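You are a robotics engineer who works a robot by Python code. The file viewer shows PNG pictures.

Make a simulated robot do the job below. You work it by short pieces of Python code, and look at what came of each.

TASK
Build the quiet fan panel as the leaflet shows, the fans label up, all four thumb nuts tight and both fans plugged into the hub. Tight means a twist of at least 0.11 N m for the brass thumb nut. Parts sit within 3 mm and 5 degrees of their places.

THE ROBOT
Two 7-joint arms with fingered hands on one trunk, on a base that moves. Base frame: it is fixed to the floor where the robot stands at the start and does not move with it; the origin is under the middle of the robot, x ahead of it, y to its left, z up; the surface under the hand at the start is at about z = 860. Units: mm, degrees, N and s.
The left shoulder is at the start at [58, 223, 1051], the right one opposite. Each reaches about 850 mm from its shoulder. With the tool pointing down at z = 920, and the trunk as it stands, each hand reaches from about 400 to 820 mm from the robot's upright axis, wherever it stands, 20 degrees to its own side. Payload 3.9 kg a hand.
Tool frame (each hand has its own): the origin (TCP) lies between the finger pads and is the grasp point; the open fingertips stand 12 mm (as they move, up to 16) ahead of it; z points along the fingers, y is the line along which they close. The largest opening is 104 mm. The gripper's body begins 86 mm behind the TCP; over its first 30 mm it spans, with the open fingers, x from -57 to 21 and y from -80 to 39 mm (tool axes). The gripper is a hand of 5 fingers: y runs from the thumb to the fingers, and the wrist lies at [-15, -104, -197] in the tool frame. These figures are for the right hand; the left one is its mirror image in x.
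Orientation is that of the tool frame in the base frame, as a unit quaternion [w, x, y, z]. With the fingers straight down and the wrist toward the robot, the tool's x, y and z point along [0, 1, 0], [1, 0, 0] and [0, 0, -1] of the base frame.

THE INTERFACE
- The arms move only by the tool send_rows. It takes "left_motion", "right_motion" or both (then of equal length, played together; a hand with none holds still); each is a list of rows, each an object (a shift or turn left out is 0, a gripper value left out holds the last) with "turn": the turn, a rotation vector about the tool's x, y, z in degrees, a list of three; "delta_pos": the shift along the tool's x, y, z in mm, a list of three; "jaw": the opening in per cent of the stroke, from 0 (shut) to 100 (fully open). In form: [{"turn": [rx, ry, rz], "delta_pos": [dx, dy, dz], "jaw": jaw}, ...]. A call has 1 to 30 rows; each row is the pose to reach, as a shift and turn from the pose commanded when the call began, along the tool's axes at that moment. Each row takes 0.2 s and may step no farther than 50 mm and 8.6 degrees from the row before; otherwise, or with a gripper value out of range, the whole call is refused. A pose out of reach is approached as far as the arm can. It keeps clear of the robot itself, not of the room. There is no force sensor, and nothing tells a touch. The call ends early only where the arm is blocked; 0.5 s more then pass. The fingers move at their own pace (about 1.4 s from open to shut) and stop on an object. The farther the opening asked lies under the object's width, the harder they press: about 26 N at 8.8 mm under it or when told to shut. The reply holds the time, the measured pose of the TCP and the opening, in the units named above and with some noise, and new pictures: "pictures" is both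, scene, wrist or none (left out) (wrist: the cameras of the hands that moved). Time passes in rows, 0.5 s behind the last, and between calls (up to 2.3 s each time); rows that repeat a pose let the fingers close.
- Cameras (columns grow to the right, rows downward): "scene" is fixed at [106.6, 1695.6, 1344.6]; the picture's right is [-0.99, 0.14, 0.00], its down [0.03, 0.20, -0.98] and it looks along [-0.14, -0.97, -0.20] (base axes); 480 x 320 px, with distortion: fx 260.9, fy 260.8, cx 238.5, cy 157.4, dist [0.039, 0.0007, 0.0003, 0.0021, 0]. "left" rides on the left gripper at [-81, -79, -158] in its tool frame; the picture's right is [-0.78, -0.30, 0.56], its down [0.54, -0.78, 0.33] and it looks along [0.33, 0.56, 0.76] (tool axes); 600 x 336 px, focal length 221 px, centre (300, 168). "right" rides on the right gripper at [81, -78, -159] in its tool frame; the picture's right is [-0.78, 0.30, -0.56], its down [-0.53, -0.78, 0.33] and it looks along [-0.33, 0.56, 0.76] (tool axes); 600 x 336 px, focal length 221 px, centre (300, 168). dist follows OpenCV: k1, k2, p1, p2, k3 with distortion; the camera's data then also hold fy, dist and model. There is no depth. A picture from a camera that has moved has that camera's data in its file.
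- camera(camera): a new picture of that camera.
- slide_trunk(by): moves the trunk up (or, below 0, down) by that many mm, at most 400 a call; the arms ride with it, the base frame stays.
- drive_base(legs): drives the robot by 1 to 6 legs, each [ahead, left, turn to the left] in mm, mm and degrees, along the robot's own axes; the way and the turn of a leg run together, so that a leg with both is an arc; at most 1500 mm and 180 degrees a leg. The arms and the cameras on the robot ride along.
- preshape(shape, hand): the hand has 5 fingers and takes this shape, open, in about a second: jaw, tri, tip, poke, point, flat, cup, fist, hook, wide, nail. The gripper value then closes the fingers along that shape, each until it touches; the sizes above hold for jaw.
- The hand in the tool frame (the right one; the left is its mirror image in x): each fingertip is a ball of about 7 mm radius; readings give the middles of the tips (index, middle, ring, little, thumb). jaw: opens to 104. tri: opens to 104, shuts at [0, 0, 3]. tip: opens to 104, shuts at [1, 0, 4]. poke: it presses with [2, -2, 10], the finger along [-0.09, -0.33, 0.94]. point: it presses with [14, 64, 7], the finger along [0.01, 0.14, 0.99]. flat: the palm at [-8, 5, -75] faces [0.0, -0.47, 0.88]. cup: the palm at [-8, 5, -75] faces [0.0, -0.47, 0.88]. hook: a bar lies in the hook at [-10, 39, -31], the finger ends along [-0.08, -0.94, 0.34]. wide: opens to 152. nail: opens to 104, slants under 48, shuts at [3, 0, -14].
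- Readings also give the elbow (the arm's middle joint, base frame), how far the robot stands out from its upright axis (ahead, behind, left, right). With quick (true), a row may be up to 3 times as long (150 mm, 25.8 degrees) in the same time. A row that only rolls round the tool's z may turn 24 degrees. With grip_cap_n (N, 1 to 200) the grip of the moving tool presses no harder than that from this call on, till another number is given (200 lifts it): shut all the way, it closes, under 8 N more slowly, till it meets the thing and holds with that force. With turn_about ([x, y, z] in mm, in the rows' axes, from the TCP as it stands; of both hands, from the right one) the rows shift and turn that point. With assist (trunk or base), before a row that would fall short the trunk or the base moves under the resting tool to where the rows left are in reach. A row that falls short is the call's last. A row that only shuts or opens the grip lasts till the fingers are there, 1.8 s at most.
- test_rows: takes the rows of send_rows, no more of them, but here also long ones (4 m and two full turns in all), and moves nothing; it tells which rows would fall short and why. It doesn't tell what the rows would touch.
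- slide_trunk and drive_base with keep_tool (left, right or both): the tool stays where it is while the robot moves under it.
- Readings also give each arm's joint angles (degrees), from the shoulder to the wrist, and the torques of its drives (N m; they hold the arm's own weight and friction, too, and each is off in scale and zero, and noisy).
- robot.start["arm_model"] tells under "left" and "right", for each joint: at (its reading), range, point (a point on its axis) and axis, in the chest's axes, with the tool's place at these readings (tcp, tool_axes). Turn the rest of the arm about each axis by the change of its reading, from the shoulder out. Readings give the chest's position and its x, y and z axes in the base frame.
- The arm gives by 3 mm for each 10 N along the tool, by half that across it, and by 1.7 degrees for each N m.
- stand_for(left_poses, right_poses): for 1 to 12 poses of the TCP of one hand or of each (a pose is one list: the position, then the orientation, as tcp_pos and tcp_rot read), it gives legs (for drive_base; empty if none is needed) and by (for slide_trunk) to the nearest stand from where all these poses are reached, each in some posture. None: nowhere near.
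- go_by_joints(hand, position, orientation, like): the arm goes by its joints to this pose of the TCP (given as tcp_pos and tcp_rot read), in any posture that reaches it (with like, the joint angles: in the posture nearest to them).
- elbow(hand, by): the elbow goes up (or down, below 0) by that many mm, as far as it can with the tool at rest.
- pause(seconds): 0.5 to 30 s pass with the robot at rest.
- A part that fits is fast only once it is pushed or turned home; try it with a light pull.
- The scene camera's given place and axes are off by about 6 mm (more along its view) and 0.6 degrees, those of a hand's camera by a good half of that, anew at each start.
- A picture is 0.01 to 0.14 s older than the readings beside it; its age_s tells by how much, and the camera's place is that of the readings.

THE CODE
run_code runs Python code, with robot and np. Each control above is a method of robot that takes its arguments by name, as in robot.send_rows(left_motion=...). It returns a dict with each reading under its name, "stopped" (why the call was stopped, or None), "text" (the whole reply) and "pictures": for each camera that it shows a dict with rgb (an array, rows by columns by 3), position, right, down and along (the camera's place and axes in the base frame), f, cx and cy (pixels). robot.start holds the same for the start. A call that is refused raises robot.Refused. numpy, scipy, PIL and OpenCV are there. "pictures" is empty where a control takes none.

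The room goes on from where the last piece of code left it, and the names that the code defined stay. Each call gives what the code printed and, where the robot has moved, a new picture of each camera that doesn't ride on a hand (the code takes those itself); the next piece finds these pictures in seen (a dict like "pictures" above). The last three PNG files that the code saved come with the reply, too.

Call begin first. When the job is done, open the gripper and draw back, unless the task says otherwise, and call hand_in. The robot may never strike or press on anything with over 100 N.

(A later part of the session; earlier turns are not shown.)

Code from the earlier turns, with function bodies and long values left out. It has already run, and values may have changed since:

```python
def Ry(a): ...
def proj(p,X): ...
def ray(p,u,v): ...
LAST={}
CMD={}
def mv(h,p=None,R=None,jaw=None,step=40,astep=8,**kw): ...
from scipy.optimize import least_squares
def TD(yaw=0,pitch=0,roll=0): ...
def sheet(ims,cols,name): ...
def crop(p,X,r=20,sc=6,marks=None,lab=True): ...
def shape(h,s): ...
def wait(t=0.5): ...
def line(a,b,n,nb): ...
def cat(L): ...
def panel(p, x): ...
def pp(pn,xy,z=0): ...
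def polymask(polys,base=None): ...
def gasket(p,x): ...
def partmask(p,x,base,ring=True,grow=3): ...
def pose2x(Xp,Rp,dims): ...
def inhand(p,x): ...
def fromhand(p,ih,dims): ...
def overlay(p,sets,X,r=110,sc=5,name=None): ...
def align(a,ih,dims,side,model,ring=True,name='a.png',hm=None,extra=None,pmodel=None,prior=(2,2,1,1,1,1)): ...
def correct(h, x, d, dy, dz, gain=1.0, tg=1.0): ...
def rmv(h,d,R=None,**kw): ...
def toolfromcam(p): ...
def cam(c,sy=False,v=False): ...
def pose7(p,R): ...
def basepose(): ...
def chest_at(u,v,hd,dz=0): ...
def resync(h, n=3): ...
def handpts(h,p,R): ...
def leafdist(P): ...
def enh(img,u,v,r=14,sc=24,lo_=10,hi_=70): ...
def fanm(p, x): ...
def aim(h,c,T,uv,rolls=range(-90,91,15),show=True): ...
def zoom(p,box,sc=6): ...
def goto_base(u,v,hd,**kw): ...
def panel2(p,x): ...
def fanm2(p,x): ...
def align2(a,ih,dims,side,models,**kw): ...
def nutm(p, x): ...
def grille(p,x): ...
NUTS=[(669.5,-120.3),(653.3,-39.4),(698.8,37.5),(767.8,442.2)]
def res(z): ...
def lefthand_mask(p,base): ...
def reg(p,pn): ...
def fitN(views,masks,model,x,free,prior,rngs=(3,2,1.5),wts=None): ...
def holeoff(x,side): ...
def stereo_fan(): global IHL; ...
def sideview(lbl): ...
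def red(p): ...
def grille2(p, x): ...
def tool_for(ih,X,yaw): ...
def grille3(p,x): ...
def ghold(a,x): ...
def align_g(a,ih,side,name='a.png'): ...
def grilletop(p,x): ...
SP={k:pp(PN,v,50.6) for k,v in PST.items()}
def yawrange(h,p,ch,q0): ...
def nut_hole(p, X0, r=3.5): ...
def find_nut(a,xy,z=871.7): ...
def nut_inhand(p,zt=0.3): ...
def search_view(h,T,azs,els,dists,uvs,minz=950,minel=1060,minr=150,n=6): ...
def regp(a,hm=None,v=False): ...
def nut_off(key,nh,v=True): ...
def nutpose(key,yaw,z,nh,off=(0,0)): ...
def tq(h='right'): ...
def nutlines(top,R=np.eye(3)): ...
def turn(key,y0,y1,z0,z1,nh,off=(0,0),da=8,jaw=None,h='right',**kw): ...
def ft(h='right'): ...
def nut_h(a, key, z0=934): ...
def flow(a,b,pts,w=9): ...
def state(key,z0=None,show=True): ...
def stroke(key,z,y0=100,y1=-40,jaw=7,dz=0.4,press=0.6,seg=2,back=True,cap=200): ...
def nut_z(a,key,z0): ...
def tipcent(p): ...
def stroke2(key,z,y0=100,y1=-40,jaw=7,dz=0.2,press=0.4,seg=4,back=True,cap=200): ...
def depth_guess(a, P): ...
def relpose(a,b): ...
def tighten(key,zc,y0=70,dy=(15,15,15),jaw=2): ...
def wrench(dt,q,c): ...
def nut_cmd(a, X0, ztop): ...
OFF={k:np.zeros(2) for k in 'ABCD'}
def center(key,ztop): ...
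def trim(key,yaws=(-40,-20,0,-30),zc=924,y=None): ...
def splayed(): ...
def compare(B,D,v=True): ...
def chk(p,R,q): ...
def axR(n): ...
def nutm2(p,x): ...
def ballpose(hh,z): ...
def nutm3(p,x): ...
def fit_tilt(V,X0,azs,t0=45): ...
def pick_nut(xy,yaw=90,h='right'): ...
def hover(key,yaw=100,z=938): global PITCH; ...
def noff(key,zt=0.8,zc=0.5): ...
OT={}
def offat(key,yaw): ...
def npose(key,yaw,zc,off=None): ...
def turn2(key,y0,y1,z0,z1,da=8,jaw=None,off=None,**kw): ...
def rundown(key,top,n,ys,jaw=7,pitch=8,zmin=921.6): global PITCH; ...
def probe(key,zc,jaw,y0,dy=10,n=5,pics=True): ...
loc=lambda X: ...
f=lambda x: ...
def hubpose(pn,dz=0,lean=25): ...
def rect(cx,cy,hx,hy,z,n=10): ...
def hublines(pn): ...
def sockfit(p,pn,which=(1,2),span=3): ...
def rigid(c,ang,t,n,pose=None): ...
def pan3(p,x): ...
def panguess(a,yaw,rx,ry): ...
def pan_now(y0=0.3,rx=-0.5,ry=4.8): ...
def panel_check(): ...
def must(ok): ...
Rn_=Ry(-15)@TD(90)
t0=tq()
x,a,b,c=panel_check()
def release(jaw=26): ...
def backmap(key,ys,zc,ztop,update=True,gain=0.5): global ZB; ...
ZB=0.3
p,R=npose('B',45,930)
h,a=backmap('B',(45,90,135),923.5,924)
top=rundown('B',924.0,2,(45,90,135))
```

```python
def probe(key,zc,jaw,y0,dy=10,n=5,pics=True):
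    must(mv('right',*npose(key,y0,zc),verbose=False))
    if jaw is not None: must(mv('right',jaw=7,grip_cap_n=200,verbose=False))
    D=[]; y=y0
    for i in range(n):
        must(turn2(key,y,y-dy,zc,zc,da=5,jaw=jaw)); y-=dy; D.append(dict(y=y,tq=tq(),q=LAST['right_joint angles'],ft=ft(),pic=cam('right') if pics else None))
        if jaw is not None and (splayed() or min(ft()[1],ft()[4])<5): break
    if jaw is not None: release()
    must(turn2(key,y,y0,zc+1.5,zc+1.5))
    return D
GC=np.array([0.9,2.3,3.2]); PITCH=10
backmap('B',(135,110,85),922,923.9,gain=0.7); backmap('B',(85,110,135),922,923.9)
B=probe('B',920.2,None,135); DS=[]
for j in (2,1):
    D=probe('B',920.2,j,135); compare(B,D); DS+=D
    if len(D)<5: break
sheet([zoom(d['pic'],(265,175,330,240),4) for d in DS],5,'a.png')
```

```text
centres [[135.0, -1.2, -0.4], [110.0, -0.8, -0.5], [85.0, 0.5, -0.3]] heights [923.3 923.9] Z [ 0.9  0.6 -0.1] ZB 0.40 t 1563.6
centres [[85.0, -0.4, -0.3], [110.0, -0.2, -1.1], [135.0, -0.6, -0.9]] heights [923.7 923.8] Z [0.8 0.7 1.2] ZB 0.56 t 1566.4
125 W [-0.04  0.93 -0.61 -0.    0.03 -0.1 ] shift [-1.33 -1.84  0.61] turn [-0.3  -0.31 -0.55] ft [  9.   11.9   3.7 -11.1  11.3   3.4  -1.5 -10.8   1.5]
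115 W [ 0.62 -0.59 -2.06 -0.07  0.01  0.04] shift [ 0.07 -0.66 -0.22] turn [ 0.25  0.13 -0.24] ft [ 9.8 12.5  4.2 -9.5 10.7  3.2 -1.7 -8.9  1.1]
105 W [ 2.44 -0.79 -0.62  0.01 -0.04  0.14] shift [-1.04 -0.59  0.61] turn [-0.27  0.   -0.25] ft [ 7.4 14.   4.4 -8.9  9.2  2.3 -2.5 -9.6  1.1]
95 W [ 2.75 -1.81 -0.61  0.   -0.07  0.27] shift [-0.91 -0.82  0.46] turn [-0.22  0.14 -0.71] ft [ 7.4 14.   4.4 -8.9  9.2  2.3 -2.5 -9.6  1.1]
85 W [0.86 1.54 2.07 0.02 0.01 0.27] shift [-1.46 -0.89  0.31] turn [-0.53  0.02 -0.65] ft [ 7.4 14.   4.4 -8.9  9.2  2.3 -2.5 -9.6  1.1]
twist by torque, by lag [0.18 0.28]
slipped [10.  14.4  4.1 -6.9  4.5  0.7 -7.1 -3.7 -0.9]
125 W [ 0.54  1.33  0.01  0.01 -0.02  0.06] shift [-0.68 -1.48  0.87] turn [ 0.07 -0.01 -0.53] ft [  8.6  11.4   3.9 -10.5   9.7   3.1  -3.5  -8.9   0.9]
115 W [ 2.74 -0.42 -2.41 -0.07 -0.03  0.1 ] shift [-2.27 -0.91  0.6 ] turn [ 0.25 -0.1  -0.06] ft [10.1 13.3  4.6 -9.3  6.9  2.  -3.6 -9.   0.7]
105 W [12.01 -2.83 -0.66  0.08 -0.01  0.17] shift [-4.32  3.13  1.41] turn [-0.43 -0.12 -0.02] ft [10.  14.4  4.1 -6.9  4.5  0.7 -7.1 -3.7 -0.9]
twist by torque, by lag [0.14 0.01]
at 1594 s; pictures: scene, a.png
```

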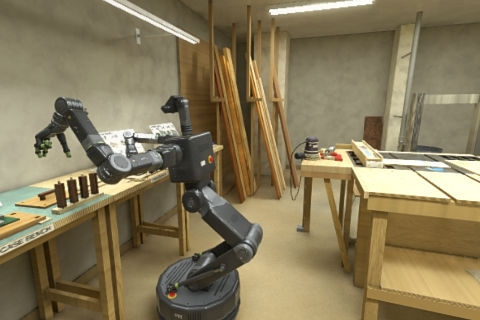

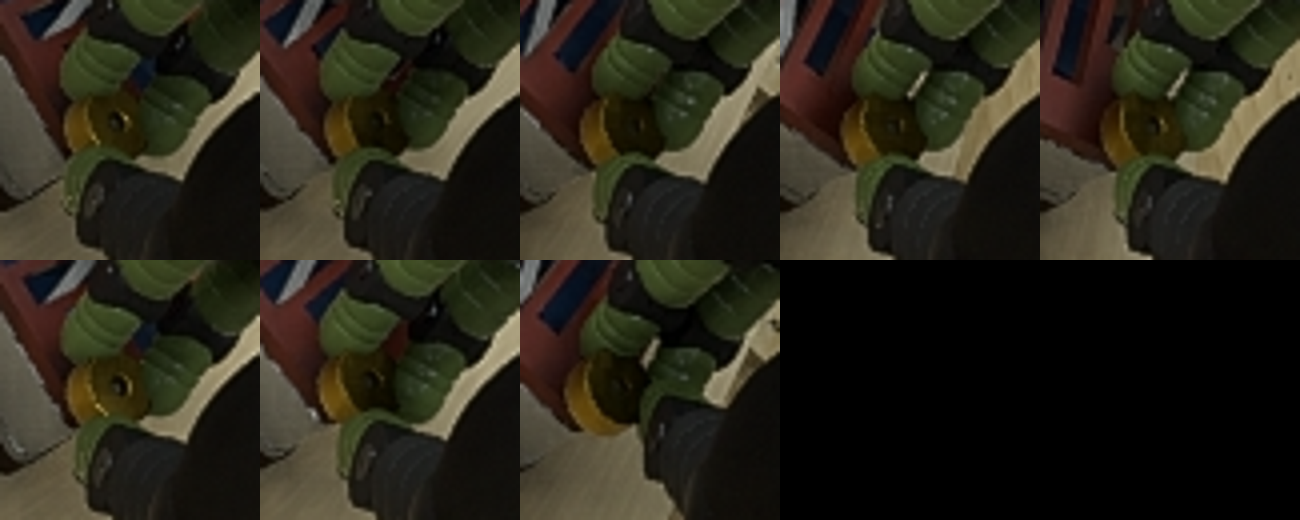

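```python
GC=np.array([0.3,2.3,3.2])
backmap('B',(135,110,85),922,923.9,gain=0.6); backmap('B',(85,110,135),922,923.9)
B=probe('B',920.1,None,135); DS=[]
for j in (2,1.5):
    D=probe('B',920.1,j,135); compare(B,D); DS+=D
    if len(D)<5: break
sheet([zoom(d['pic'],(265,175,330,240),4) for d in DS],5,'a.png')
```

```text
centres [[135.0, -2.7, -0.5], [110.0, -2.4, -0.9], [85.0, -1.7, -0.7]] heights [923.6 923.9] Z [0.5 0.2 1.1] ZB 0.57 t 1596.3
centres [[85.0, -2.6, -0.6], [110.0, -2.2, -0.9], [135.0, -2.6, -1.4]] heights [924.  923.5] Z [0.8 0.5 0.8] ZB 0.61 t 1599.1
125 W [-1.5  -0.2  -0.64  0.05 -0.02 -0.02] shift [ 1.01 -0.4   0.95] turn [ 0.21  0.46 -0.37] ft [  9.2  11.    2.8  -9.3  13.7   3.9  -0.8 -10.2   2.2]
115 W [-3.27  1.14 -2.1   0.01 -0.02  0.13] shift [ 0.93 -0.94 -0.01] turn [ 0.07 -0.08 -0.35] ft [  9.2  11.    2.8  -9.3  13.7   3.9  -2.2 -10.1   2.3]
105 W [-2.91  2.51 -2.5  -0.06 -0.03  0.07] shift [ 2.06 -2.46  0.24] turn [ 0.32 -0.36 -0.3 ] ft [  9.7   8.1   2.7 -10.5  13.4   3.9  -3.8  -9.5   0.6]
95 W [-1.35  1.18 -2.38  0.02 -0.05  0.12] shift [ 1.11 -2.03  0.29] turn [ 0.39 -0.07 -0.32] ft [  9.4  10.2   3.  -11.   11.5   2.8  -3.8  -9.5   0.6]
85 W [ 0.61  1.01 -2.41  0.07 -0.    0.1 ] shift [-0.45 -1.95 -0.37] turn [ 0.1  -0.17 -0.44] ft [ 8.  12.7  4.1 -9.9 10.9  2.  -1.6 -9.9  0.9]
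twist by torque, by lag [0.1  0.18]
slipped [ 7.9  6.3  2.3 -6.9  6.9  0.9 11.1  3.5 -2.5]
125 W [-1.76  0.95 -0.32  0.02 -0.07  0.05] shift [ 0.85 -0.64  0.68] turn [ 0.16  0.28 -0.32] ft [  9.   11.    2.9  -8.5  12.8   3.4  -1.6 -10.7   2.1]
115 W [ 3.26  2.2  -1.63 -0.03 -0.02  0.09] shift [-0.51 -1.63  0.59] turn [-0.23  0.   -0.27] ft [  9.9  11.1   4.6 -10.5  12.    3.9  -3.4  -8.8   1.9]
105 W [ 0.18  2.54 -2.01 -0.04  0.07 -0.11] shift [ 0.18 -2.55  0.66] turn [ 0.28 -0.28  0.03] ft [10.8  9.6  3.1 -8.8 13.1  4.  -3.7 -9.3  0.9]
95 W [-0.62  2.69  0.14  0.09 -0.08  0.27] shift [ 1.19 -2.56  0.12] turn [-0.03 -0.23 -0.64] ft [10.1  7.5  3.4 -8.5 14.2  3.4 -0.6 -9.2  2.5]
85 W [-0.12 -7.85 -3.11  0.07 -0.06  0.2 ] shift [2.23 3.97 1.4 ] turn [ 0.12 -0.17 -0.47] ft [ 7.9  6.3  2.3 -6.9  6.9  0.9 11.1  3.5 -2.5]
twist by torque, by lag [0.11 0.18]
at 1628 s; pictures: scene, a.png
```

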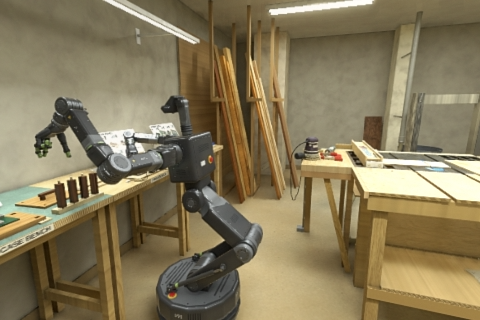

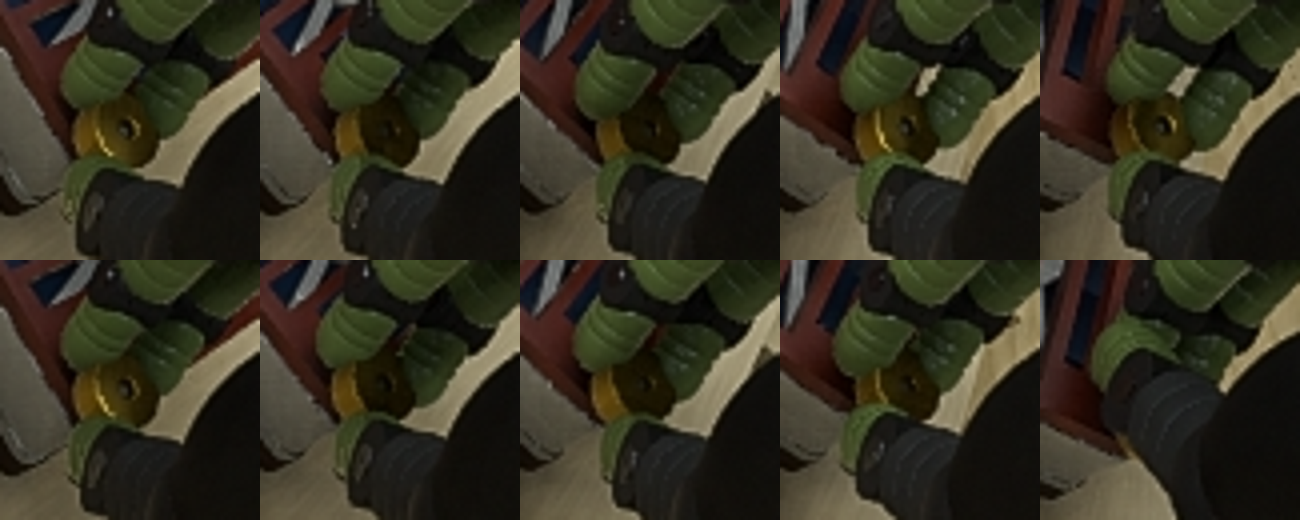

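```python
must(rmv('right',[0,0,40],step=10,verbose=False)); PITCH=0; GC=np.array([-0.8,2.5,3.2])
must(mv('right',[620,-40,965],TD(85),verbose=False))
a,b=pick_nut(NUTS[0],yaw=85); print(nut_inhand(b,0.8))
```

```text
nut [ 669.84 -119.7   871.  ] [ 669.82 -120.19  871.  ] off [array([ -0.68,   0.7 , -34.34]), array([ -0.67,   0.69, -34.34])]
height error 0.8889536778987122
12.2 [  8.6  13.5   2.8  -8.6  11.4   3.1  -0.4 -10.5   1.9]
pic 641 tool [ 670.3 -121.1  872.6] -cmd [ 2.1  -0.05  0.94] [0.04 0.06 0.23]
pic 642 tool [ 669.18 -121.74  896.42] -cmd [ 0.98 -0.68  0.76] [-0.09  0.07  0.25]
[  9.6  12.7   4.8  -8.6  11.4   3.1  -0.4 -10.5   1.9]
(array([-0.28,  4.61,  0.8 ]), (np.float64(295.28312236639124), np.float64(206.9796517832001)))
at 1638 s; pictures: scene, a.png
```

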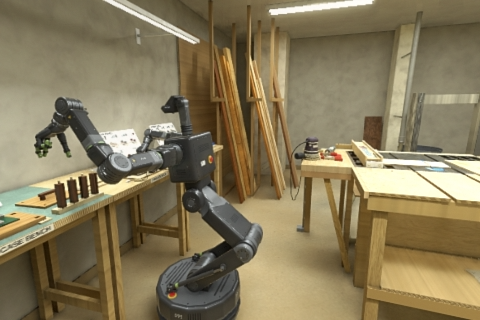

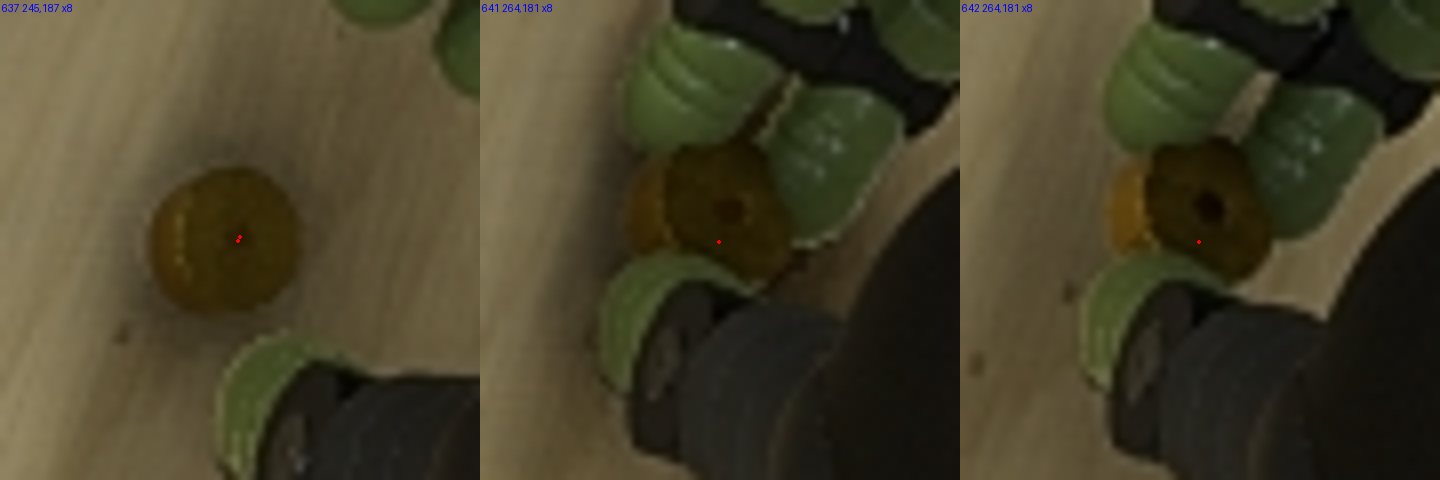

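```python
def noff(key,zt=0.8,zc=0.5):
    a=regp(cam('right')); tp,tR=a['tool']; ih=nut_inhand(a,zt)[0]; d=tp+tR@ih-SP[key]-[0,0,11]
    r=a['position']-SP[key]; r/=r[2]; e=(tp-CMD['right'][0])[2]-zc; d2=d-r*e*0.7
    print('pic',a['id'],'cmdz %.1f'%CMD['right'][0][2],'ih',ih[:2],'nut-tip',d,'corrected',d2,'tool-cmd',tp-CMD['right'][0],'ft',ft()); return a,d2
def nut_hole(p,X0,r=3.5):
    g=p['rgb'].astype(float)[...,:2].mean(2); u,v=proj(p,X0)
    for it in range(4):
        us,vs=np.meshgrid(np.arange(int(u)-6,int(u)+7),np.arange(int(v)-6,int(v)+7)); m=np.hypot(us+.5-u,vs+.5-v)<r+(1 if it==0 else 0)
        G=g[vs,us]; w=np.clip(np.percentile(G[m],60)-G,0,None)*m; w=w**1.5
        u,v=((us+.5)*w).sum()/w.sum(),((vs+.5)*w).sum()/w.sum()
    return u,v
def nut_inhand(p,zt=0.3):
    tp,tR=p['tool']; u,v=nut_hole(p,tp+tR@np.array([GC[0],GC[1],zt])); d=tR.T@ray(p,u,v); c=tR.T@(p['position']-tp)
    return c+d*(zt-c[2])/d[2],(u,v)
GC=np.array([-0.6,4.8,3.2]); must(rmv('right',[0,0,64],step=20,verbose=False))
OFF['C']=np.array([-0.5,0.]); OT['C']=[[0,-0.5,0],[100,-0.5,0]]; hover('C',100,939); a,d1=noff('C',1.5)
turn2('C',100,50,939-GC[2],939-GC[2]); b,d2=noff('C',1.5)
turn2('C',50,-10,939-GC[2],939-GC[2]); c,d3=noff('C',1.5)
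sheet([overlay(p,nutlines(p['tool'][0]+p['tool'][1]@nut_inhand(p,1.5)[0])+[(SP['C'][None],(0,0,255))],SP['C'],25,9) for p in (a,b,c)],3,'a.png')
```

```text
pic 643 cmdz 939.0 ih [-1.28  4.4 ] nut-tip [ 0.5  -0.47  4.79] corrected [ 0.52 -0.44  4.73] tool-cmd [ 0.25 -0.2   0.59] ft [  7.8  12.2   3.4  -8.6  11.4   3.1  -0.9 -11.    2.1]
pic 644 cmdz 939.0 ih [-1.02  4.57] nut-tip [-1.07 -0.96  5.46] corrected [-0.73 -0.93  4.93] tool-cmd [-0.74 -0.52  1.25] ft [  8.7  12.4   3.3  -8.6  11.4   3.1   0.  -10.9   2.2]
pic 645 cmdz 939.0 ih [-0.27  4.52] nut-tip [-2.09  1.53  5.57] corrected [-1.87  1.21  4.95] tool-cmd [-1.37  1.17  1.38] ft [  8.6  13.    3.6  -8.6  11.4   3.1   2.2 -10.9   2.8]
at 1648 s; pictures: scene, a.png
```

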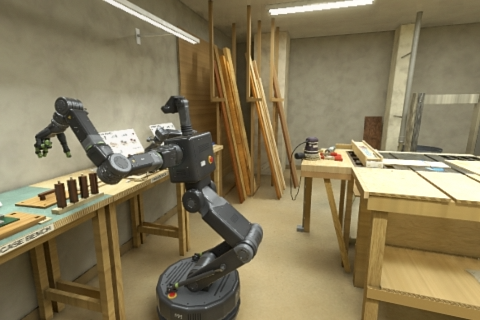

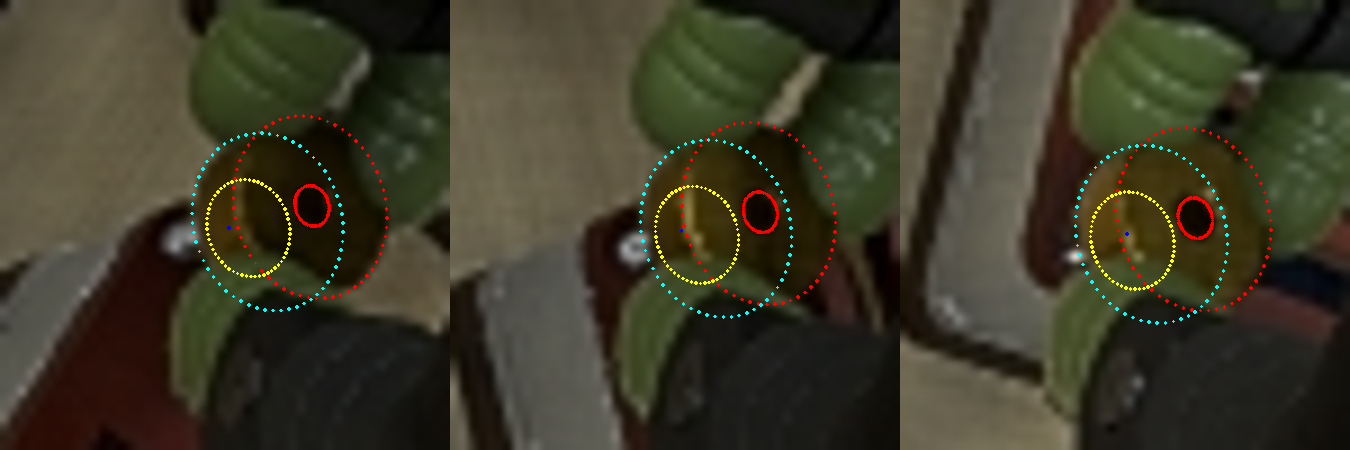

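```python
OT['C']=[[-10,-0.5+1.6,-1.0],[50,-0.5+0.7,0.7],[100,-0.5-0.5,0.45]]
def put_on(key,yaw,zt,y_from):
    must(turn2(key,y_from,yaw+5,939-GC[2],939-GC[2])); must(turn2(key,yaw+5,yaw,939-GC[2],936.5+zt-GC[2])); a,d=noff(key,zt); ims=[crop(a,SP[key],25,8)]
    for k in range(3):
        if np.hypot(*d[:2])<0.55: break
        OT[key]=[[t[0],t[1]-0.7*d[0],t[2]-0.7*d[1]] for t in OT[key]]
        must(mv('right',*npose(key,yaw,936.5+zt-GC[2]+(0.7 if k%2==0 else 0)),verbose=False)); a,d=noff(key,zt)
    ih0=nut_inhand(a,zt)[0][:2]; ok=np.hypot(*d[:2])<0.8
    if ok:
        for z in (933.7,931.7,929.7):
            must(mv('right',*npose(key,yaw,z+zt-GC[2]),step=1,verbose=False)); a,d=noff(key,zt); ims.append(crop(a,SP[key],25,8))
            if abs(nut_inhand(a,zt)[0][:2]-ih0).max()>1.5: ok=False; break
    sheet(ims,4,'a.png'); return ok
print(put_on('C',100,1.5,-10))
```

```text
pic 646 cmdz 938.0 ih [-0.66  4.34] nut-tip [-0.88 -0.03  3.5 ] corrected [-0.94 -0.1   3.64] tool-cmd [-0.01 -0.04  0.3 ] ft [  8.6  13.1   4.1  -8.6  11.4   3.1   1.3 -11.3   2.1]
pic 647 cmdz 938.7 ih [-0.66  4.39] nut-tip [-0.68  0.28  4.55] corrected [-0.64  0.34  4.45] tool-cmd [-0.46  0.15  0.65] ft [  8.6  13.1   4.1  -8.6  11.4   3.1   1.3 -11.3   2.1]
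pic 648 cmdz 938.0 ih [-0.65  4.42] nut-tip [ 0.51 -0.82  4.45] corrected [ 0.7  -0.55  3.93] tool-cmd [ 0.3  -0.75  1.24] ft [  8.6  13.1   4.1  -8.6  11.4   3.1   1.3 -11.3   2.1]
pic 649 cmdz 938.7 ih [-0.7   4.33] nut-tip [0.22 0.02 4.32] corrected [ 0.2  -0.01  4.38] tool-cmd [ 0.44 -0.2   0.42] ft [  8.6  13.1   4.1  -8.6  11.4   3.1  -0.3 -11.3   0.7]
pic 650 cmdz 935.2 ih [-1.37  3.93] nut-tip [0.57 0.59 1.31] corrected [0.68 0.74 1.02] tool-cmd [0.06 0.64 0.91] ft [  8.   13.1   3.2  -8.6  11.4   3.1  -0.3 -11.3   0.7]
pic 651 cmdz 933.2 ih [-1.06  4.31] nut-tip [ 0.11  0.41 -0.28] corrected [ 0.33  0.71 -0.85] tool-cmd [-0.03  0.14  1.32] ft [  8.   13.1   3.2  -8.6  11.4   3.1  -0.3 -11.3   0.7]
pic 652 cmdz 931.2 ih [-0.86  4.69] nut-tip [ 0.63  0.2  -3.15] corrected [ 0.62  0.18 -3.11] tool-cmd [ 0.76 -0.4   0.44] ft [  8.   13.1   3.2  -8.6  11.4   3.1   1.6 -10.9   1.8]
True
at 1656 s; pictures: scene, a.png
```

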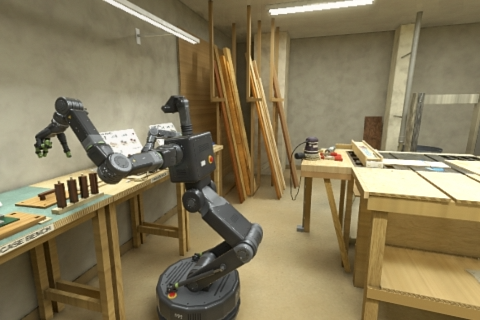

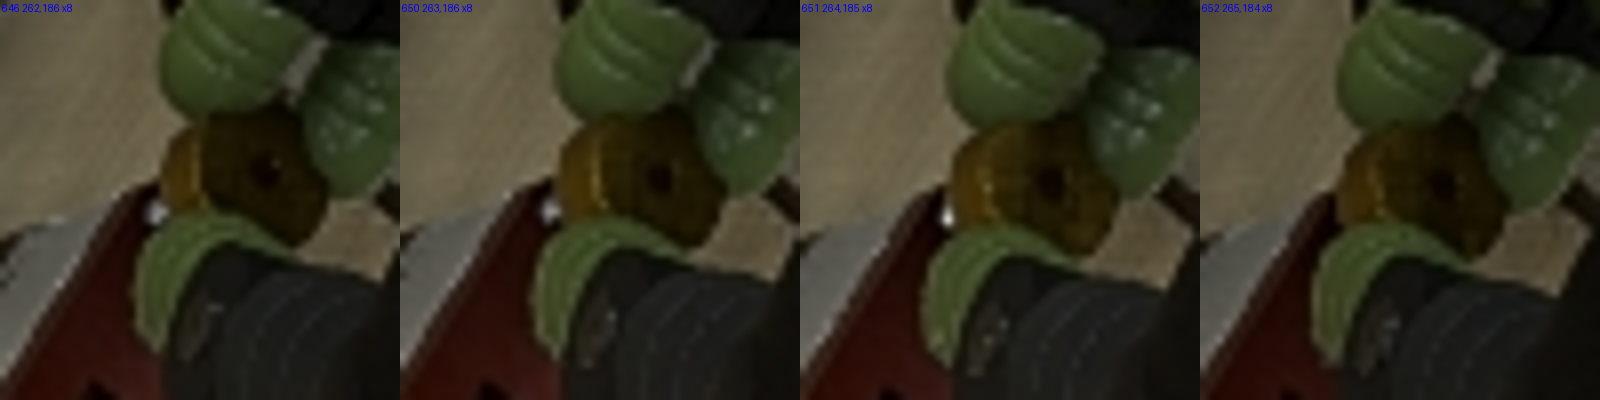

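```python
for z in (929,927):
    must(mv('right',*npose('C',100,z-GC[2]),step=1,verbose=False)); a,d=noff('C',1.5)
must(turn2('C',100,-30,927-GC[2],926.7-GC[2])); a,d=noff('C',1.5)
release(); GC=np.array([-0.5,2.6,3.2]); h,a=backmap('C',(-30,20,70,110),924.5,926.3,gain=0.8)
top=rundown('C',h,3,(-30,20,70,110),pitch=2,zmin=922.6); print(top)
```

```text
pic 653 cmdz 929.0 ih [-0.42  4.52] nut-tip [ 0.04  0.66 -5.66] corrected [-0.06  0.52 -5.4 ] tool-cmd [0.57 0.3  0.14] ft [  8.3  12.    4.3  -8.6  11.4   3.1   1.6 -10.9   1.8]
pic 654 cmdz 927.0 ih [-0.72  3.7 ] nut-tip [ 0.28  0.03 -7.47] corrected [ 0.23 -0.04 -7.35] tool-cmd [0.37 0.43 0.32] ft [  8.3  12.    4.3  -8.1  12.9   4.    0.6 -10.6   2.4]
pic 655 cmdz 926.7 ih [-1.06  3.51] nut-tip [-0.25 -0.42 -7.71] corrected [-0.27 -0.36 -7.62] tool-cmd [-0.61  0.13  0.38] ft [  8.3  11.6   3.1  -9.2  13.3   2.9   0.6 -10.6   2.4]
centres [[-30.0, 0.7, -1.0], [20.0, 0.6, 0.0], [70.0, 0.1, 0.7], [110.0, -0.7, 1.0]] heights [925.9 925.7 926.2 925.6] Z [-0.8 -0.2 -0.3 -0.8] ZB 0.27 t 1670.4
ft [ 13.2  12.2   0.9 -12.1] [ 11.1  11.4  -1.  -11.8] [ 11.1  12.2  -1.1 -11.7]
centres [[-30.0, 0.6, -1.7], [20.0, 0.8, 0.3], [70.0, 0.3, 0.1], [110.0, -1.1, -0.6]] heights [926.1 925.2 926.2 925.1] Z [-0.8  0.1  0.5 -0. ] ZB 0.16 t 1685.5
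ft [ 12.3  12.2   0.  -10.9] [ 12.3  13.4  -0.1 -12.4] [ 12.3  12.2  -0.1 -11.4]
centres [[-30.0, 0.6, -0.1], [20.0, 0.1, 0.6], [70.0, 0.5, 1.1], [110.0, -0.5, 1.0]] heights [925.3 925.2 925.7 925.6] Z [0.8 1.6 0.  0.2] ZB 0.31 t 1701.8
ft [ 10.1  12.5  -0.1 -12.7] [ 10.4  13.    0.3 -13.2] [ 10.5  12.2  -0.2 -12.3]
centres [[-30.0, 0.4, -0.5], [20.0, 0.3, 0.6], [70.0, -0.6, 0.5], [110.0, -1.4, 0.3]] heights [925.  925.2 925.4 924.7] Z [0.5 0.3 1.1 1.5] ZB 0.47 t 1716.7
925.0886891263643
at 1717 s; pictures: scene, a.png
```

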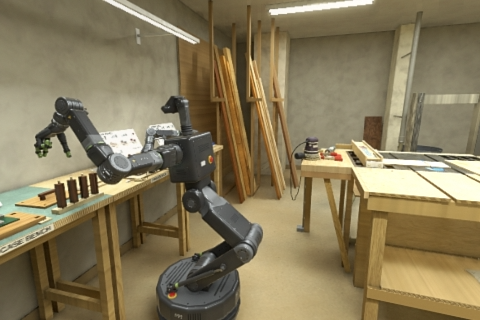

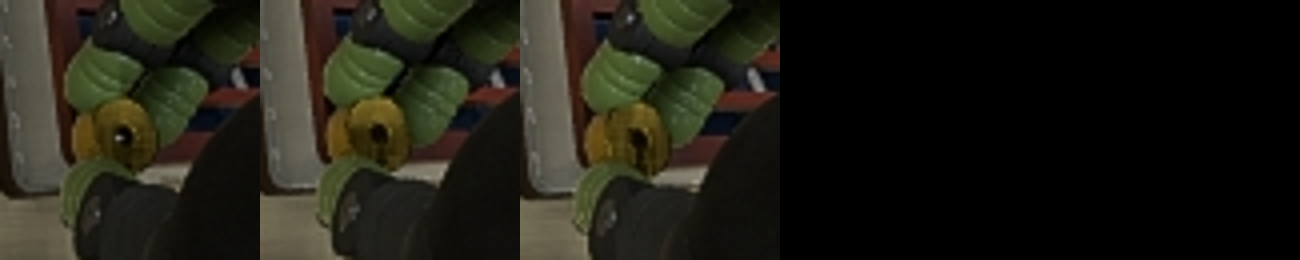

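```python
PITCH=8; must(turn2('C',110,40,926,926)); backmap('C',(40,-10,-55),923.5,925.1,gain=0.7); backmap('C',(-55,-10,40),923.5,925.1)
top=rundown('C',925.1,9,(-55,-10,40)); print(top)
```

```text
Traceback (most recent call last):
  File "code200", line 1, in <module>
    PITCH=8; must(turn2('C',110,40,926,926)); backmap('C',(40,-10,-55),923.5,925.1,gain=0.7); backmap('C',(-55,-10,40),923.5,925.1)
                  ~~~~~^^^^^^^^^^^^^^^^^^^^
  File "code161", line 11, in turn2
    return play('right',P,verbose=False,**kw)
  File "code3", line 35, in play
    r=robot.send_rows(**{h+'_motion':rel(h,ch)},**kw); upd(r)
Refused: row 1 steps farther than a row can; nothing moved
at 1717 s; pictures: scene
```

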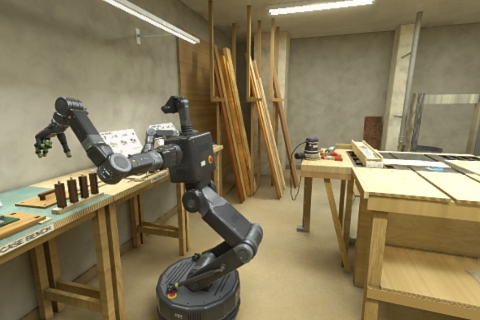

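```python
PITCH=8; must(mv('right',*npose('C',110,927),verbose=False)); must(turn2('C',110,40,927,927)); backmap('C',(40,-10,-55),923.5,925.1,gain=0.7); backmap('C',(-55,-10,40),923.5,925.1)
top=rundown('C',925.1,9,(-55,-10,40)); print(top)
```

```text
centres [[40.0, 1.6, 0.9], [-10.0, 0.4, -1.0], [-55.0, 0.1, -1.6]] heights [925.6 925.5 924.7] Z [-0.3 -0.1 -0.6] ZB 0.23 t 1723.9
centres [[-55.0, -0.3, -2.1], [-10.0, -0.3, 0.3], [40.0, 1.3, 0.6]] heights [924.4 924.9 925.5] Z [-0.6  1.   0.1] ZB 0.21 t 1727.7
ft [ 11.5  12.1   0.4 -12.4] [ 11.1  13.9  -1.4 -11.9] [ 11.1  11.9   0.3 -11.7]
centres [[-55.0, 0.8, -0.9], [-10.0, 0.1, 1.0], [40.0, 0.9, 0.3]] heights [925.3 924.6 925.3] Z [-0.   0.1  0.7] ZB 0.22 t 1739.6
ft [ 11.3  13.4   1.1 -12.8] [ 10.8  12.4  -0.1 -11. ] [ 10.6  13.    0.2 -11.7]
centres [[-55.0, 0.2, -2.3], [-10.0, 0.9, -0.6], [40.0, 0.8, -0.9]] heights [924.8 924.6 925.5] Z [-0.2  0.7 -0.4] ZB 0.17 t 1752.2
ft [  9.8  12.6  -0.5 -13.1] [ 10.   12.6  -0.7 -13.5] [ 10.4  12.6   0.  -13.2]
centres [[-55.0, -0.2, -1.9], [-10.0, 0.4, -0.8], [40.0, 0.5, -0.3]] heights [925.1 924.9 925.2] Z [ 0.5 -0.   0.2] ZB 0.18 t 1764.7
ft [ 10.9  10.5   0.5 -14.7] [ 10.9  10.5  -1.1 -13.5] [ 10.9  10.5   0.8 -13.5]
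centres [[-55.0, 0.1, -1.5], [-10.0, 0.1, 0.1], [40.0, 0.8, 0.4]] heights [924.9 924.2 925.1] Z [-1.2  0.6  0.4] ZB 0.11 t 1776.7
ft [ 12.   12.9  -0.9 -12.1] [ 10.2  12.9  -0.7 -11.9] [ 10.2  12.9  -0.7 -11.9]
centres [[-55.0, 1.2, -0.9], [-10.0, 0.8, 0.9], [40.0, 1.6, 1.2]] heights [925.  924.2 924.9] Z [-0.9  1.5 -0.3] ZB 0.11 t 1790.0
ft [ 10.8  11.8   1.5 -12.5] [ 10.8  12.9  -0.2 -11.5] [ 10.5  12.   -0.3 -13.5]
centres [[-55.0, -0.2, -0.9], [-10.0, 0.8, -0.3], [40.0, -0.3, 0.4]] heights [924.5 924.2 924.7] Z [0.2 0.6 1. ] ZB 0.25 t 1802.2
ft [ 10.8  12.2   0.7 -13.2] [ 10.8  11.8  -0.6 -12.5] [ 13.   11.6   0.5 -12.2]
centres [[-55.0, 0.9, -0.7], [-10.0, 0.9, 1.1], [40.0, 1.0, 1.2]] heights [924.6 923.7 924.2] Z [-0.9  0.8  0.3] ZB 0.20 t 1815.6
ft [ 12.6  11.9  -0.1 -12.2] [ 12.9  11.9  -0.1 -12.2] [ 12.9  11.9  -0.1 -12.2]
centres [[-55.0, 0.6, -0.9], [-10.0, 0.2, 1.0], [40.0, 1.1, 1.1]] heights [923.7 922.  924.4] Z [-0.1 -0.9  0.4] ZB 0.08 t 1827.9
ft [ 10.8  12.9  -0.7 -13.1] [  9.8  13.7  -0.5 -12.3] [  8.1  15.1   0.6 -10.9]
centres [[-55.0, -1.0, -3.0], [-10.0, -1.6, 0.3], [40.0, 0.5, -0.8]] heights [923.9 923.9 924.2] Z [-0.1  0.1 -0.4] ZB 0.02 t 1842.0
923.7448125683969
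at 1842 s; pictures: scene, a.png
```

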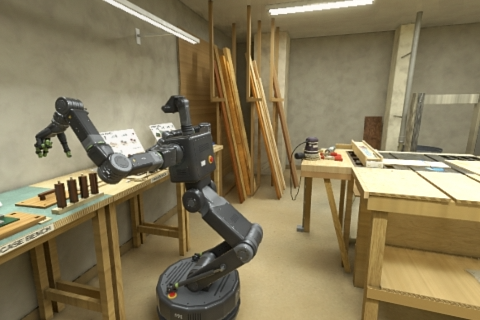

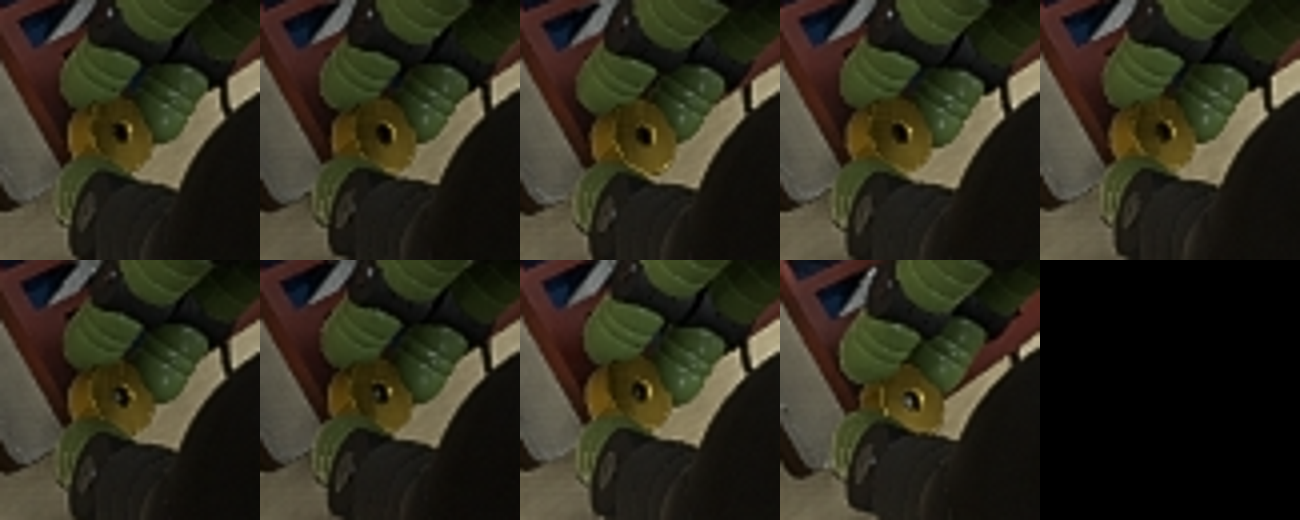

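```python
def tighten(key,y0,zc=920.3,jaws=(2,1.5),top=923.7):
    global GC,PITCH
    GC=np.array([0.4,2.3,3.2]); PITCH=10; ys=(y0,y0-25,y0-50)
    backmap(key,ys,922,top,gain=0.7); backmap(key,ys[::-1],922,top)
    B=probe(key,zc-ZB,None,y0); DS=[]; M=[]
    for j in jaws:
        D=probe(key,zc-ZB,j,y0); M+=compare(B,D)[1:]; DS+=D
        if len(D)<5: break
    sheet([zoom(d['pic'],(265,175,330,240),4) for d in DS],5,'a.png'); return M
must(turn2('C',40,0,923,923)); M=tighten('C',0)
```

```text
centres [[0.0, 0.4, -2.1], [-25.0, -1.7, 0.2], [-50.0, -0.2, -3.2]] heights [923.6 923.9 924.4] Z [-0.5 -0.1 -0.1] ZB -0.06 t 1846.7
centres [[-50.0, -0.8, -4.1], [-25.0, -1.3, -0.3], [0.0, 0.0, -2.2]] heights [923.8 923.9 923.3] Z [-0.5 -1.1  0.3] ZB -0.17 t 1849.8
-10 W [ 0.19  1.71  0.39 -0.02  0.06 -0.1 ] shift [ 0.32 -0.17 -0.14] turn [-0.03 -0.21  0.18] ft [  9.5   9.7   4.  -11.   11.1   3.   -2.2 -11.    2.2]
-20 W [ 0.44 -0.03 -0.85  0.01 -0.05  0.09] shift [-1.71 -0.28  0.61] turn [ 0.07 -0.26 -0.32] ft [ 10.3  10.9   3.3  -9.9  10.8   2.5  -3.3 -10.5   1.9]
-30 W [-0.27  0.24 -1.42 -0.03  0.01  0.09] shift [-1.37  0.57  0.12] turn [-0.04 -0.03 -0.12] ft [  7.7  11.2   3.2  -9.9  10.8   2.5   0.3 -11.1   2.2]
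-40 W [ 0.01  3.44  1.11  0.02  0.05 -0.08] shift [-0.71 -0.58  0.03] turn [ 0.21 -0.05 -0.07] ft [  7.7  11.2   3.2 -10.4   9.9   3.2   0.8 -10.8   1.8]
-50 W [-2.66  4.14 -0.83  0.02 -0.03 -0.04] shift [-0.05 -1.02 -0.19] turn [ 0.13  0.11 -0.25] ft [  7.7  11.2   3.2 -10.4   9.9   3.2  -1.9 -11.    2.3]
twist by torque, by lag [0.02 0.1 ]
-10 W [-1.27  1.81  0.83  0.    0.08 -0.11] shift [ 0.16 -0.2  -0.62] turn [-0.13 -0.38  0.01] ft [  9.5  10.1   4.   -9.3  12.9   3.7  -1.6 -10.9   1.5]
-20 W [ 1.76  0.18 -3.79  0.01 -0.01  0.  ] shift [-2.59 -0.07  0.18] turn [-0.11 -0.46 -0.1 ] ft [ 9.5 10.1  4.  -8.9 11.2  2.7 -1.6 -9.7  2.5]
-30 W [ 1.24  1.65 -0.93  0.01 -0.03  0.17] shift [-2.01  0.4  -0.03] turn [-0.25  0.05 -0.35] ft [ 9.5 11.9  3.6 -8.9 11.2  2.7 -1.1 -9.3  2.1]
-40 W [-2.27  5.6  -1.21  0.01  0.01  0.04] shift [-0.48 -2.84 -0.2 ] turn [ 0.08 -0.05 -0.18] ft [ 11.5   8.1   2.5 -11.   11.2   2.5  -2.2  -7.8   1.5]
-50 W [-2.85  5.63 -1.75 -0.   -0.04  0.15] shift [ 1.16 -1.45 -0.85] turn [ 0.02  0.14 -0.57] ft [  8.5  12.6   5.  -11.4  10.5   2.5  -3.8  -8.9   0.8]
twist by torque, by lag [0.09 0.17]
at 1879 s; pictures: scene, a.png
```

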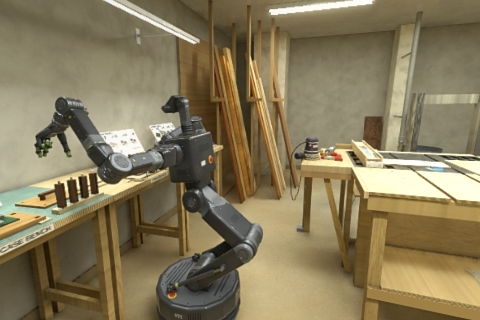

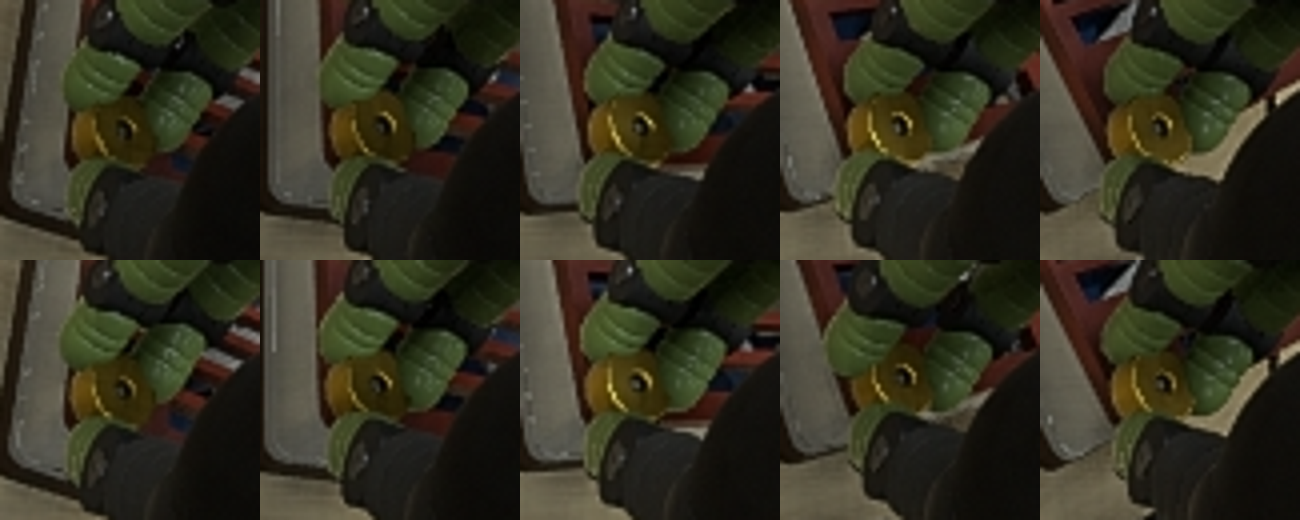

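```python
def smoothmap(key,y0,y1,zc,ztop,n=6):
    T=[]; y=y0; must(mv('right',*npose(key,y,zc),verbose=False)); ims=[]
    for yy in list(np.linspace(y0,y1,n)):
        if yy!=y: must(turn2(key,y,yy,zc,zc)); y=yy
        a=cam('right'); X=nut_cmd(a,SP[key][:2]+offat(key,y),ztop-ZB); T.append([y,*(X[:2]-SP[key][:2])])
    T=np.array(T); ym=(y0+y1)/2; C=[]
    for k in (1,2):
        s=least_squares(lambda c:np.r_[c[0]+c[1]*(T[:,0]-ym)/25-T[:,k],0.3*c[1]],[np.median(T[:,k]),0],loss='cauchy',f_scale=0.4); C.append(s.x)
    OT[key]=[[y,*[c[0]+c[1]*(y-ym)/25 for c in C]] for y in (y0,y1)]; print('centres',np.round(T,1).tolist(),'->',np.round(OT[key],1).tolist())
    must(turn2(key,y1,y0,zc,zc))
def tighten(key,y0,zc=920.3,jaws=(2,1.5),top=923.7,gx=0.4):
    global GC,PITCH
    GC=np.array([gx,2.3,3.2]); PITCH=10
    smoothmap(key,y0,y0-50,921.5,top)
    B=probe(key,zc-ZB,None,y0); DS=[]; M=[]
    for j in jaws:
        D=probe(key,zc-ZB,j,y0); M+=compare(B,D)[1:]; DS+=D
        if len(D)<5: break
    sheet([zoom(d['pic'],(265,175,330,240),4) for d in DS],5,'a.png'); return M
M=tighten('C',0,jaws=(1.5,1))
```

```text
centres [[0.0, 0.6, -1.1], [-10.0, -1.1, -0.7], [-20.0, -0.6, -0.2], [-30.0, 0.2, 0.5], [-40.0, 0.3, -1.7], [-50.0, 0.5, -2.9]] -> [[0.0, -1.2, -0.6], [-50.0, 0.6, -1.9]]
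slipped [ 6.7  4.2  1.7 -8.3  7.8  1.8 10.5  3.8 -3.3]
-10 W [-2.63  0.94 -0.69  0.04 -0.01 -0.03] shift [ 0.63 -0.24  0.22] turn [ 0.2   0.12 -0.16] ft [  8.6  10.8   4.5  -6.8  14.3   4.2  -1.2 -10.    2.2]
-20 W [-3.93  2.49 -0.59 -0.   -0.05  0.2 ] shift [ 1.28 -0.22  0.36] turn [ 0.06  0.34 -0.26] ft [  8.1  10.6   3.8  -9.3  13.6   3.4  -2.8 -10.    1.7]
-30 W [-7.98 -6.32 -4.43 -0.   -0.05 -0.01] shift [2.87 3.1  0.4 ] turn [-0.41  0.58 -0.12] ft [ 6.7  4.2  1.7 -8.3  7.8  1.8 10.5  3.8 -3.3]
twist by torque, by lag [0.1  0.16]
at 1903 s; pictures: scene, a.png
```

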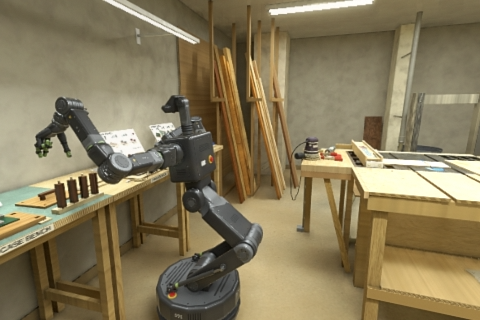

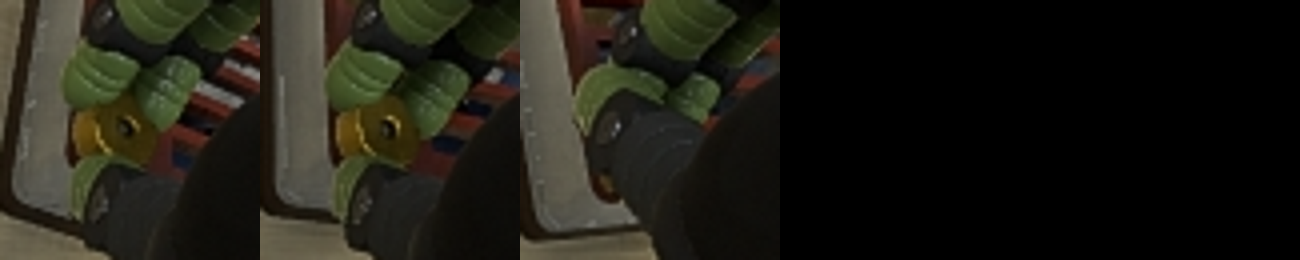

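```python
def burst(key,y0,zc,jaw,dy=35):
    must(mv('right',*npose(key,y0,zc),verbose=False))
    if jaw is not None: must(mv('right',jaw=7,grip_cap_n=200,verbose=False))
    must(turn2(key,y0,y0-dy,zc,zc,da=5,jaw=jaw)); d=dict(y=y0-dy,tq=tq(),q=LAST['right_joint angles'],ft=ft(),pic=cam('right'))
    d['slip']=jaw is not None and splayed()
    if jaw is not None: release()
    must(turn2(key,y0-dy,y0,zc+1.5,zc+1.5)); return d
def bursts(key,y0,n=4,jaw=1.5,zc=920.3,dy=35,gx=0.7):
    global GC,PITCH
    GC=np.array([gx,2.3,3.2]); PITCH=10; Bs=[];Ds=[]
    for i in range(n):
        if i%2==0: Bs.append(burst(key,y0,zc-ZB,None,dy))
        d=burst(key,y0,zc-ZB,jaw,dy); Ds.append(d)
        # steer the nut to the middle between the fingers
        W=wrench(d['tq']-np.mean([b['tq'] for b in Bs],0),d['q'],GC); GC[0]+=np.clip(-0.12*(W[0]-1),-0.6,0.6)
    tb=np.mean([b['tq'] for b in Bs],0); M=[]
    for d in Ds:
        W=wrench(d['tq']-tb,d['q'],GC); X=np.mean([relpose(b['pic'],d['pic'])[0] for b in Bs],0); R=TD(d['y'],PITCH)
        print('slip' if d['slip'] else 'held','W',W,'shift',R.T@X[:3],'lag %.2f'%X[5],'ft',d['ft'][[1,4,6,7]])
        if not d['slip']: M.append([W[5],X[5]/1.7])
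    print('twist by torque, by lag',np.mean(M,0) if M else None,'gx',GC[0],'t',LAST['time_s'])
    sheet([zoom(d['pic'],(265,175,330,240),4) for d in Ds],5,'a.png'); return M
smoothmap('C',0,-35,921.5,923.7); M=bursts('C',0,n=5)
```

```text
centres [[0.0, -1.9, -0.8], [-7.0, -1.6, -1.4], [-14.0, -0.8, -2.2], [-21.0, -0.5, -2.2], [-28.0, -0.1, -0.6], [-35.0, -0.7, -2.3]] -> [[0.0, -1.8, -1.1], [-35.0, 0.2, -2.4]]
held W [-2.53  7.26  0.65  0.02 -0.06  0.14] shift [ 1.92 -0.98  0.28] lag 0.21 ft [  7.7  12.   -2.7 -11. ]
held W [-2.34  6.14 -1.58 -0.   -0.03  0.12] shift [ 0.76 -1.94 -0.16] lag 0.39 ft [10.6 10.7 -4.1 -8.7]
held W [-1.16  4.13 -0.83  0.   -0.02  0.08] shift [-0.92 -1.22 -0.09] lag 0.16 ft [10.5 11.  -4.2 -9. ]
held W [-3.63  3.05 -2.65 -0.01 -0.05  0.2 ] shift [ 0.34 -1.62  0.39] lag 0.20 ft [10.  11.5 -4.6 -8.7]
held W [-3.47  4.13  0.12 -0.02 -0.03  0.12] shift [ 0.53 -1.7  -0.3 ] lag 0.44 ft [12.5 10.8 -5.  -8.6]
twist by torque, by lag [0.13 0.17] gx 2.736031986921269 t 1957.1
at 1957 s; pictures: scene, a.png
```

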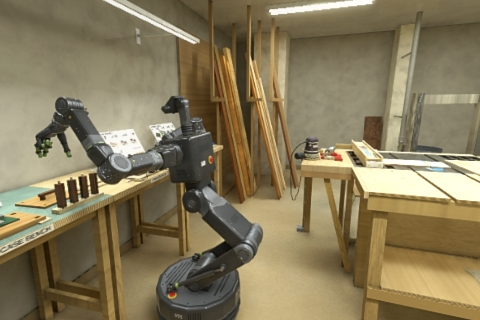

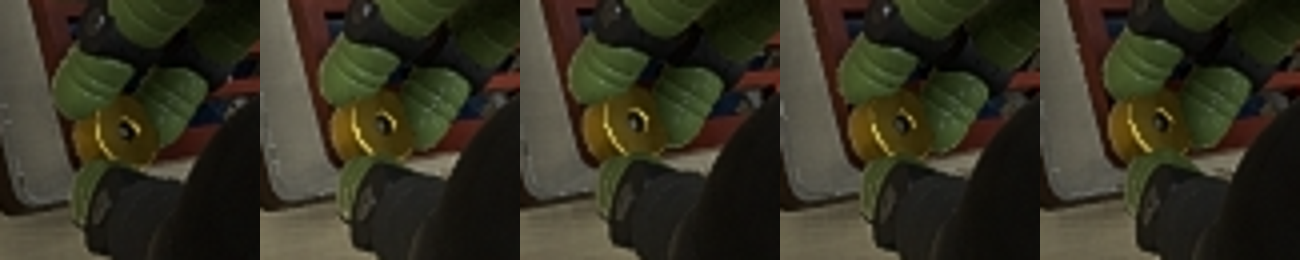

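```python
GC=np.array([1.0,2.3,3.2]); smoothmap('C',0,-30,921.5,923.7); M=bursts('C',0,n=3,jaw=0,dy=30,gx=1.0)
```

```text
centres [[0.0, 0.5, -2.2], [-6.0, 1.6, -2.4], [-12.0, -0.3, -1.0], [-18.0, 1.4, -3.4], [-24.0, 0.5, -2.8], [-30.0, -1.0, -0.7]] -> [[0.0, 0.6, -2.3], [-30.0, 0.5, -2.8]]
held W [ 1.44  3.29 -1.54  0.01 -0.08  0.14] shift [-0.8  -1.51 -0.14] lag 0.27 ft [  9.8   6.9  -3.  -10.4]
held W [ 0.26  0.6  -3.31 -0.02 -0.05  0.14] shift [-0.39 -0.57  0.45] lag 0.41 ft [ 11.1   9.7  -6.1 -10.7]
held W [ 3.6   4.79 -1.03 -0.05 -0.04  0.16] shift [-1.95 -2.    0.47] lag 0.23 ft [11.6  3.8 -4.7 -7.7]
twist by torque, by lag [0.15 0.18] gx 0.6608608329420682 t 1991.7
at 1992 s; pictures: scene, a.png
```

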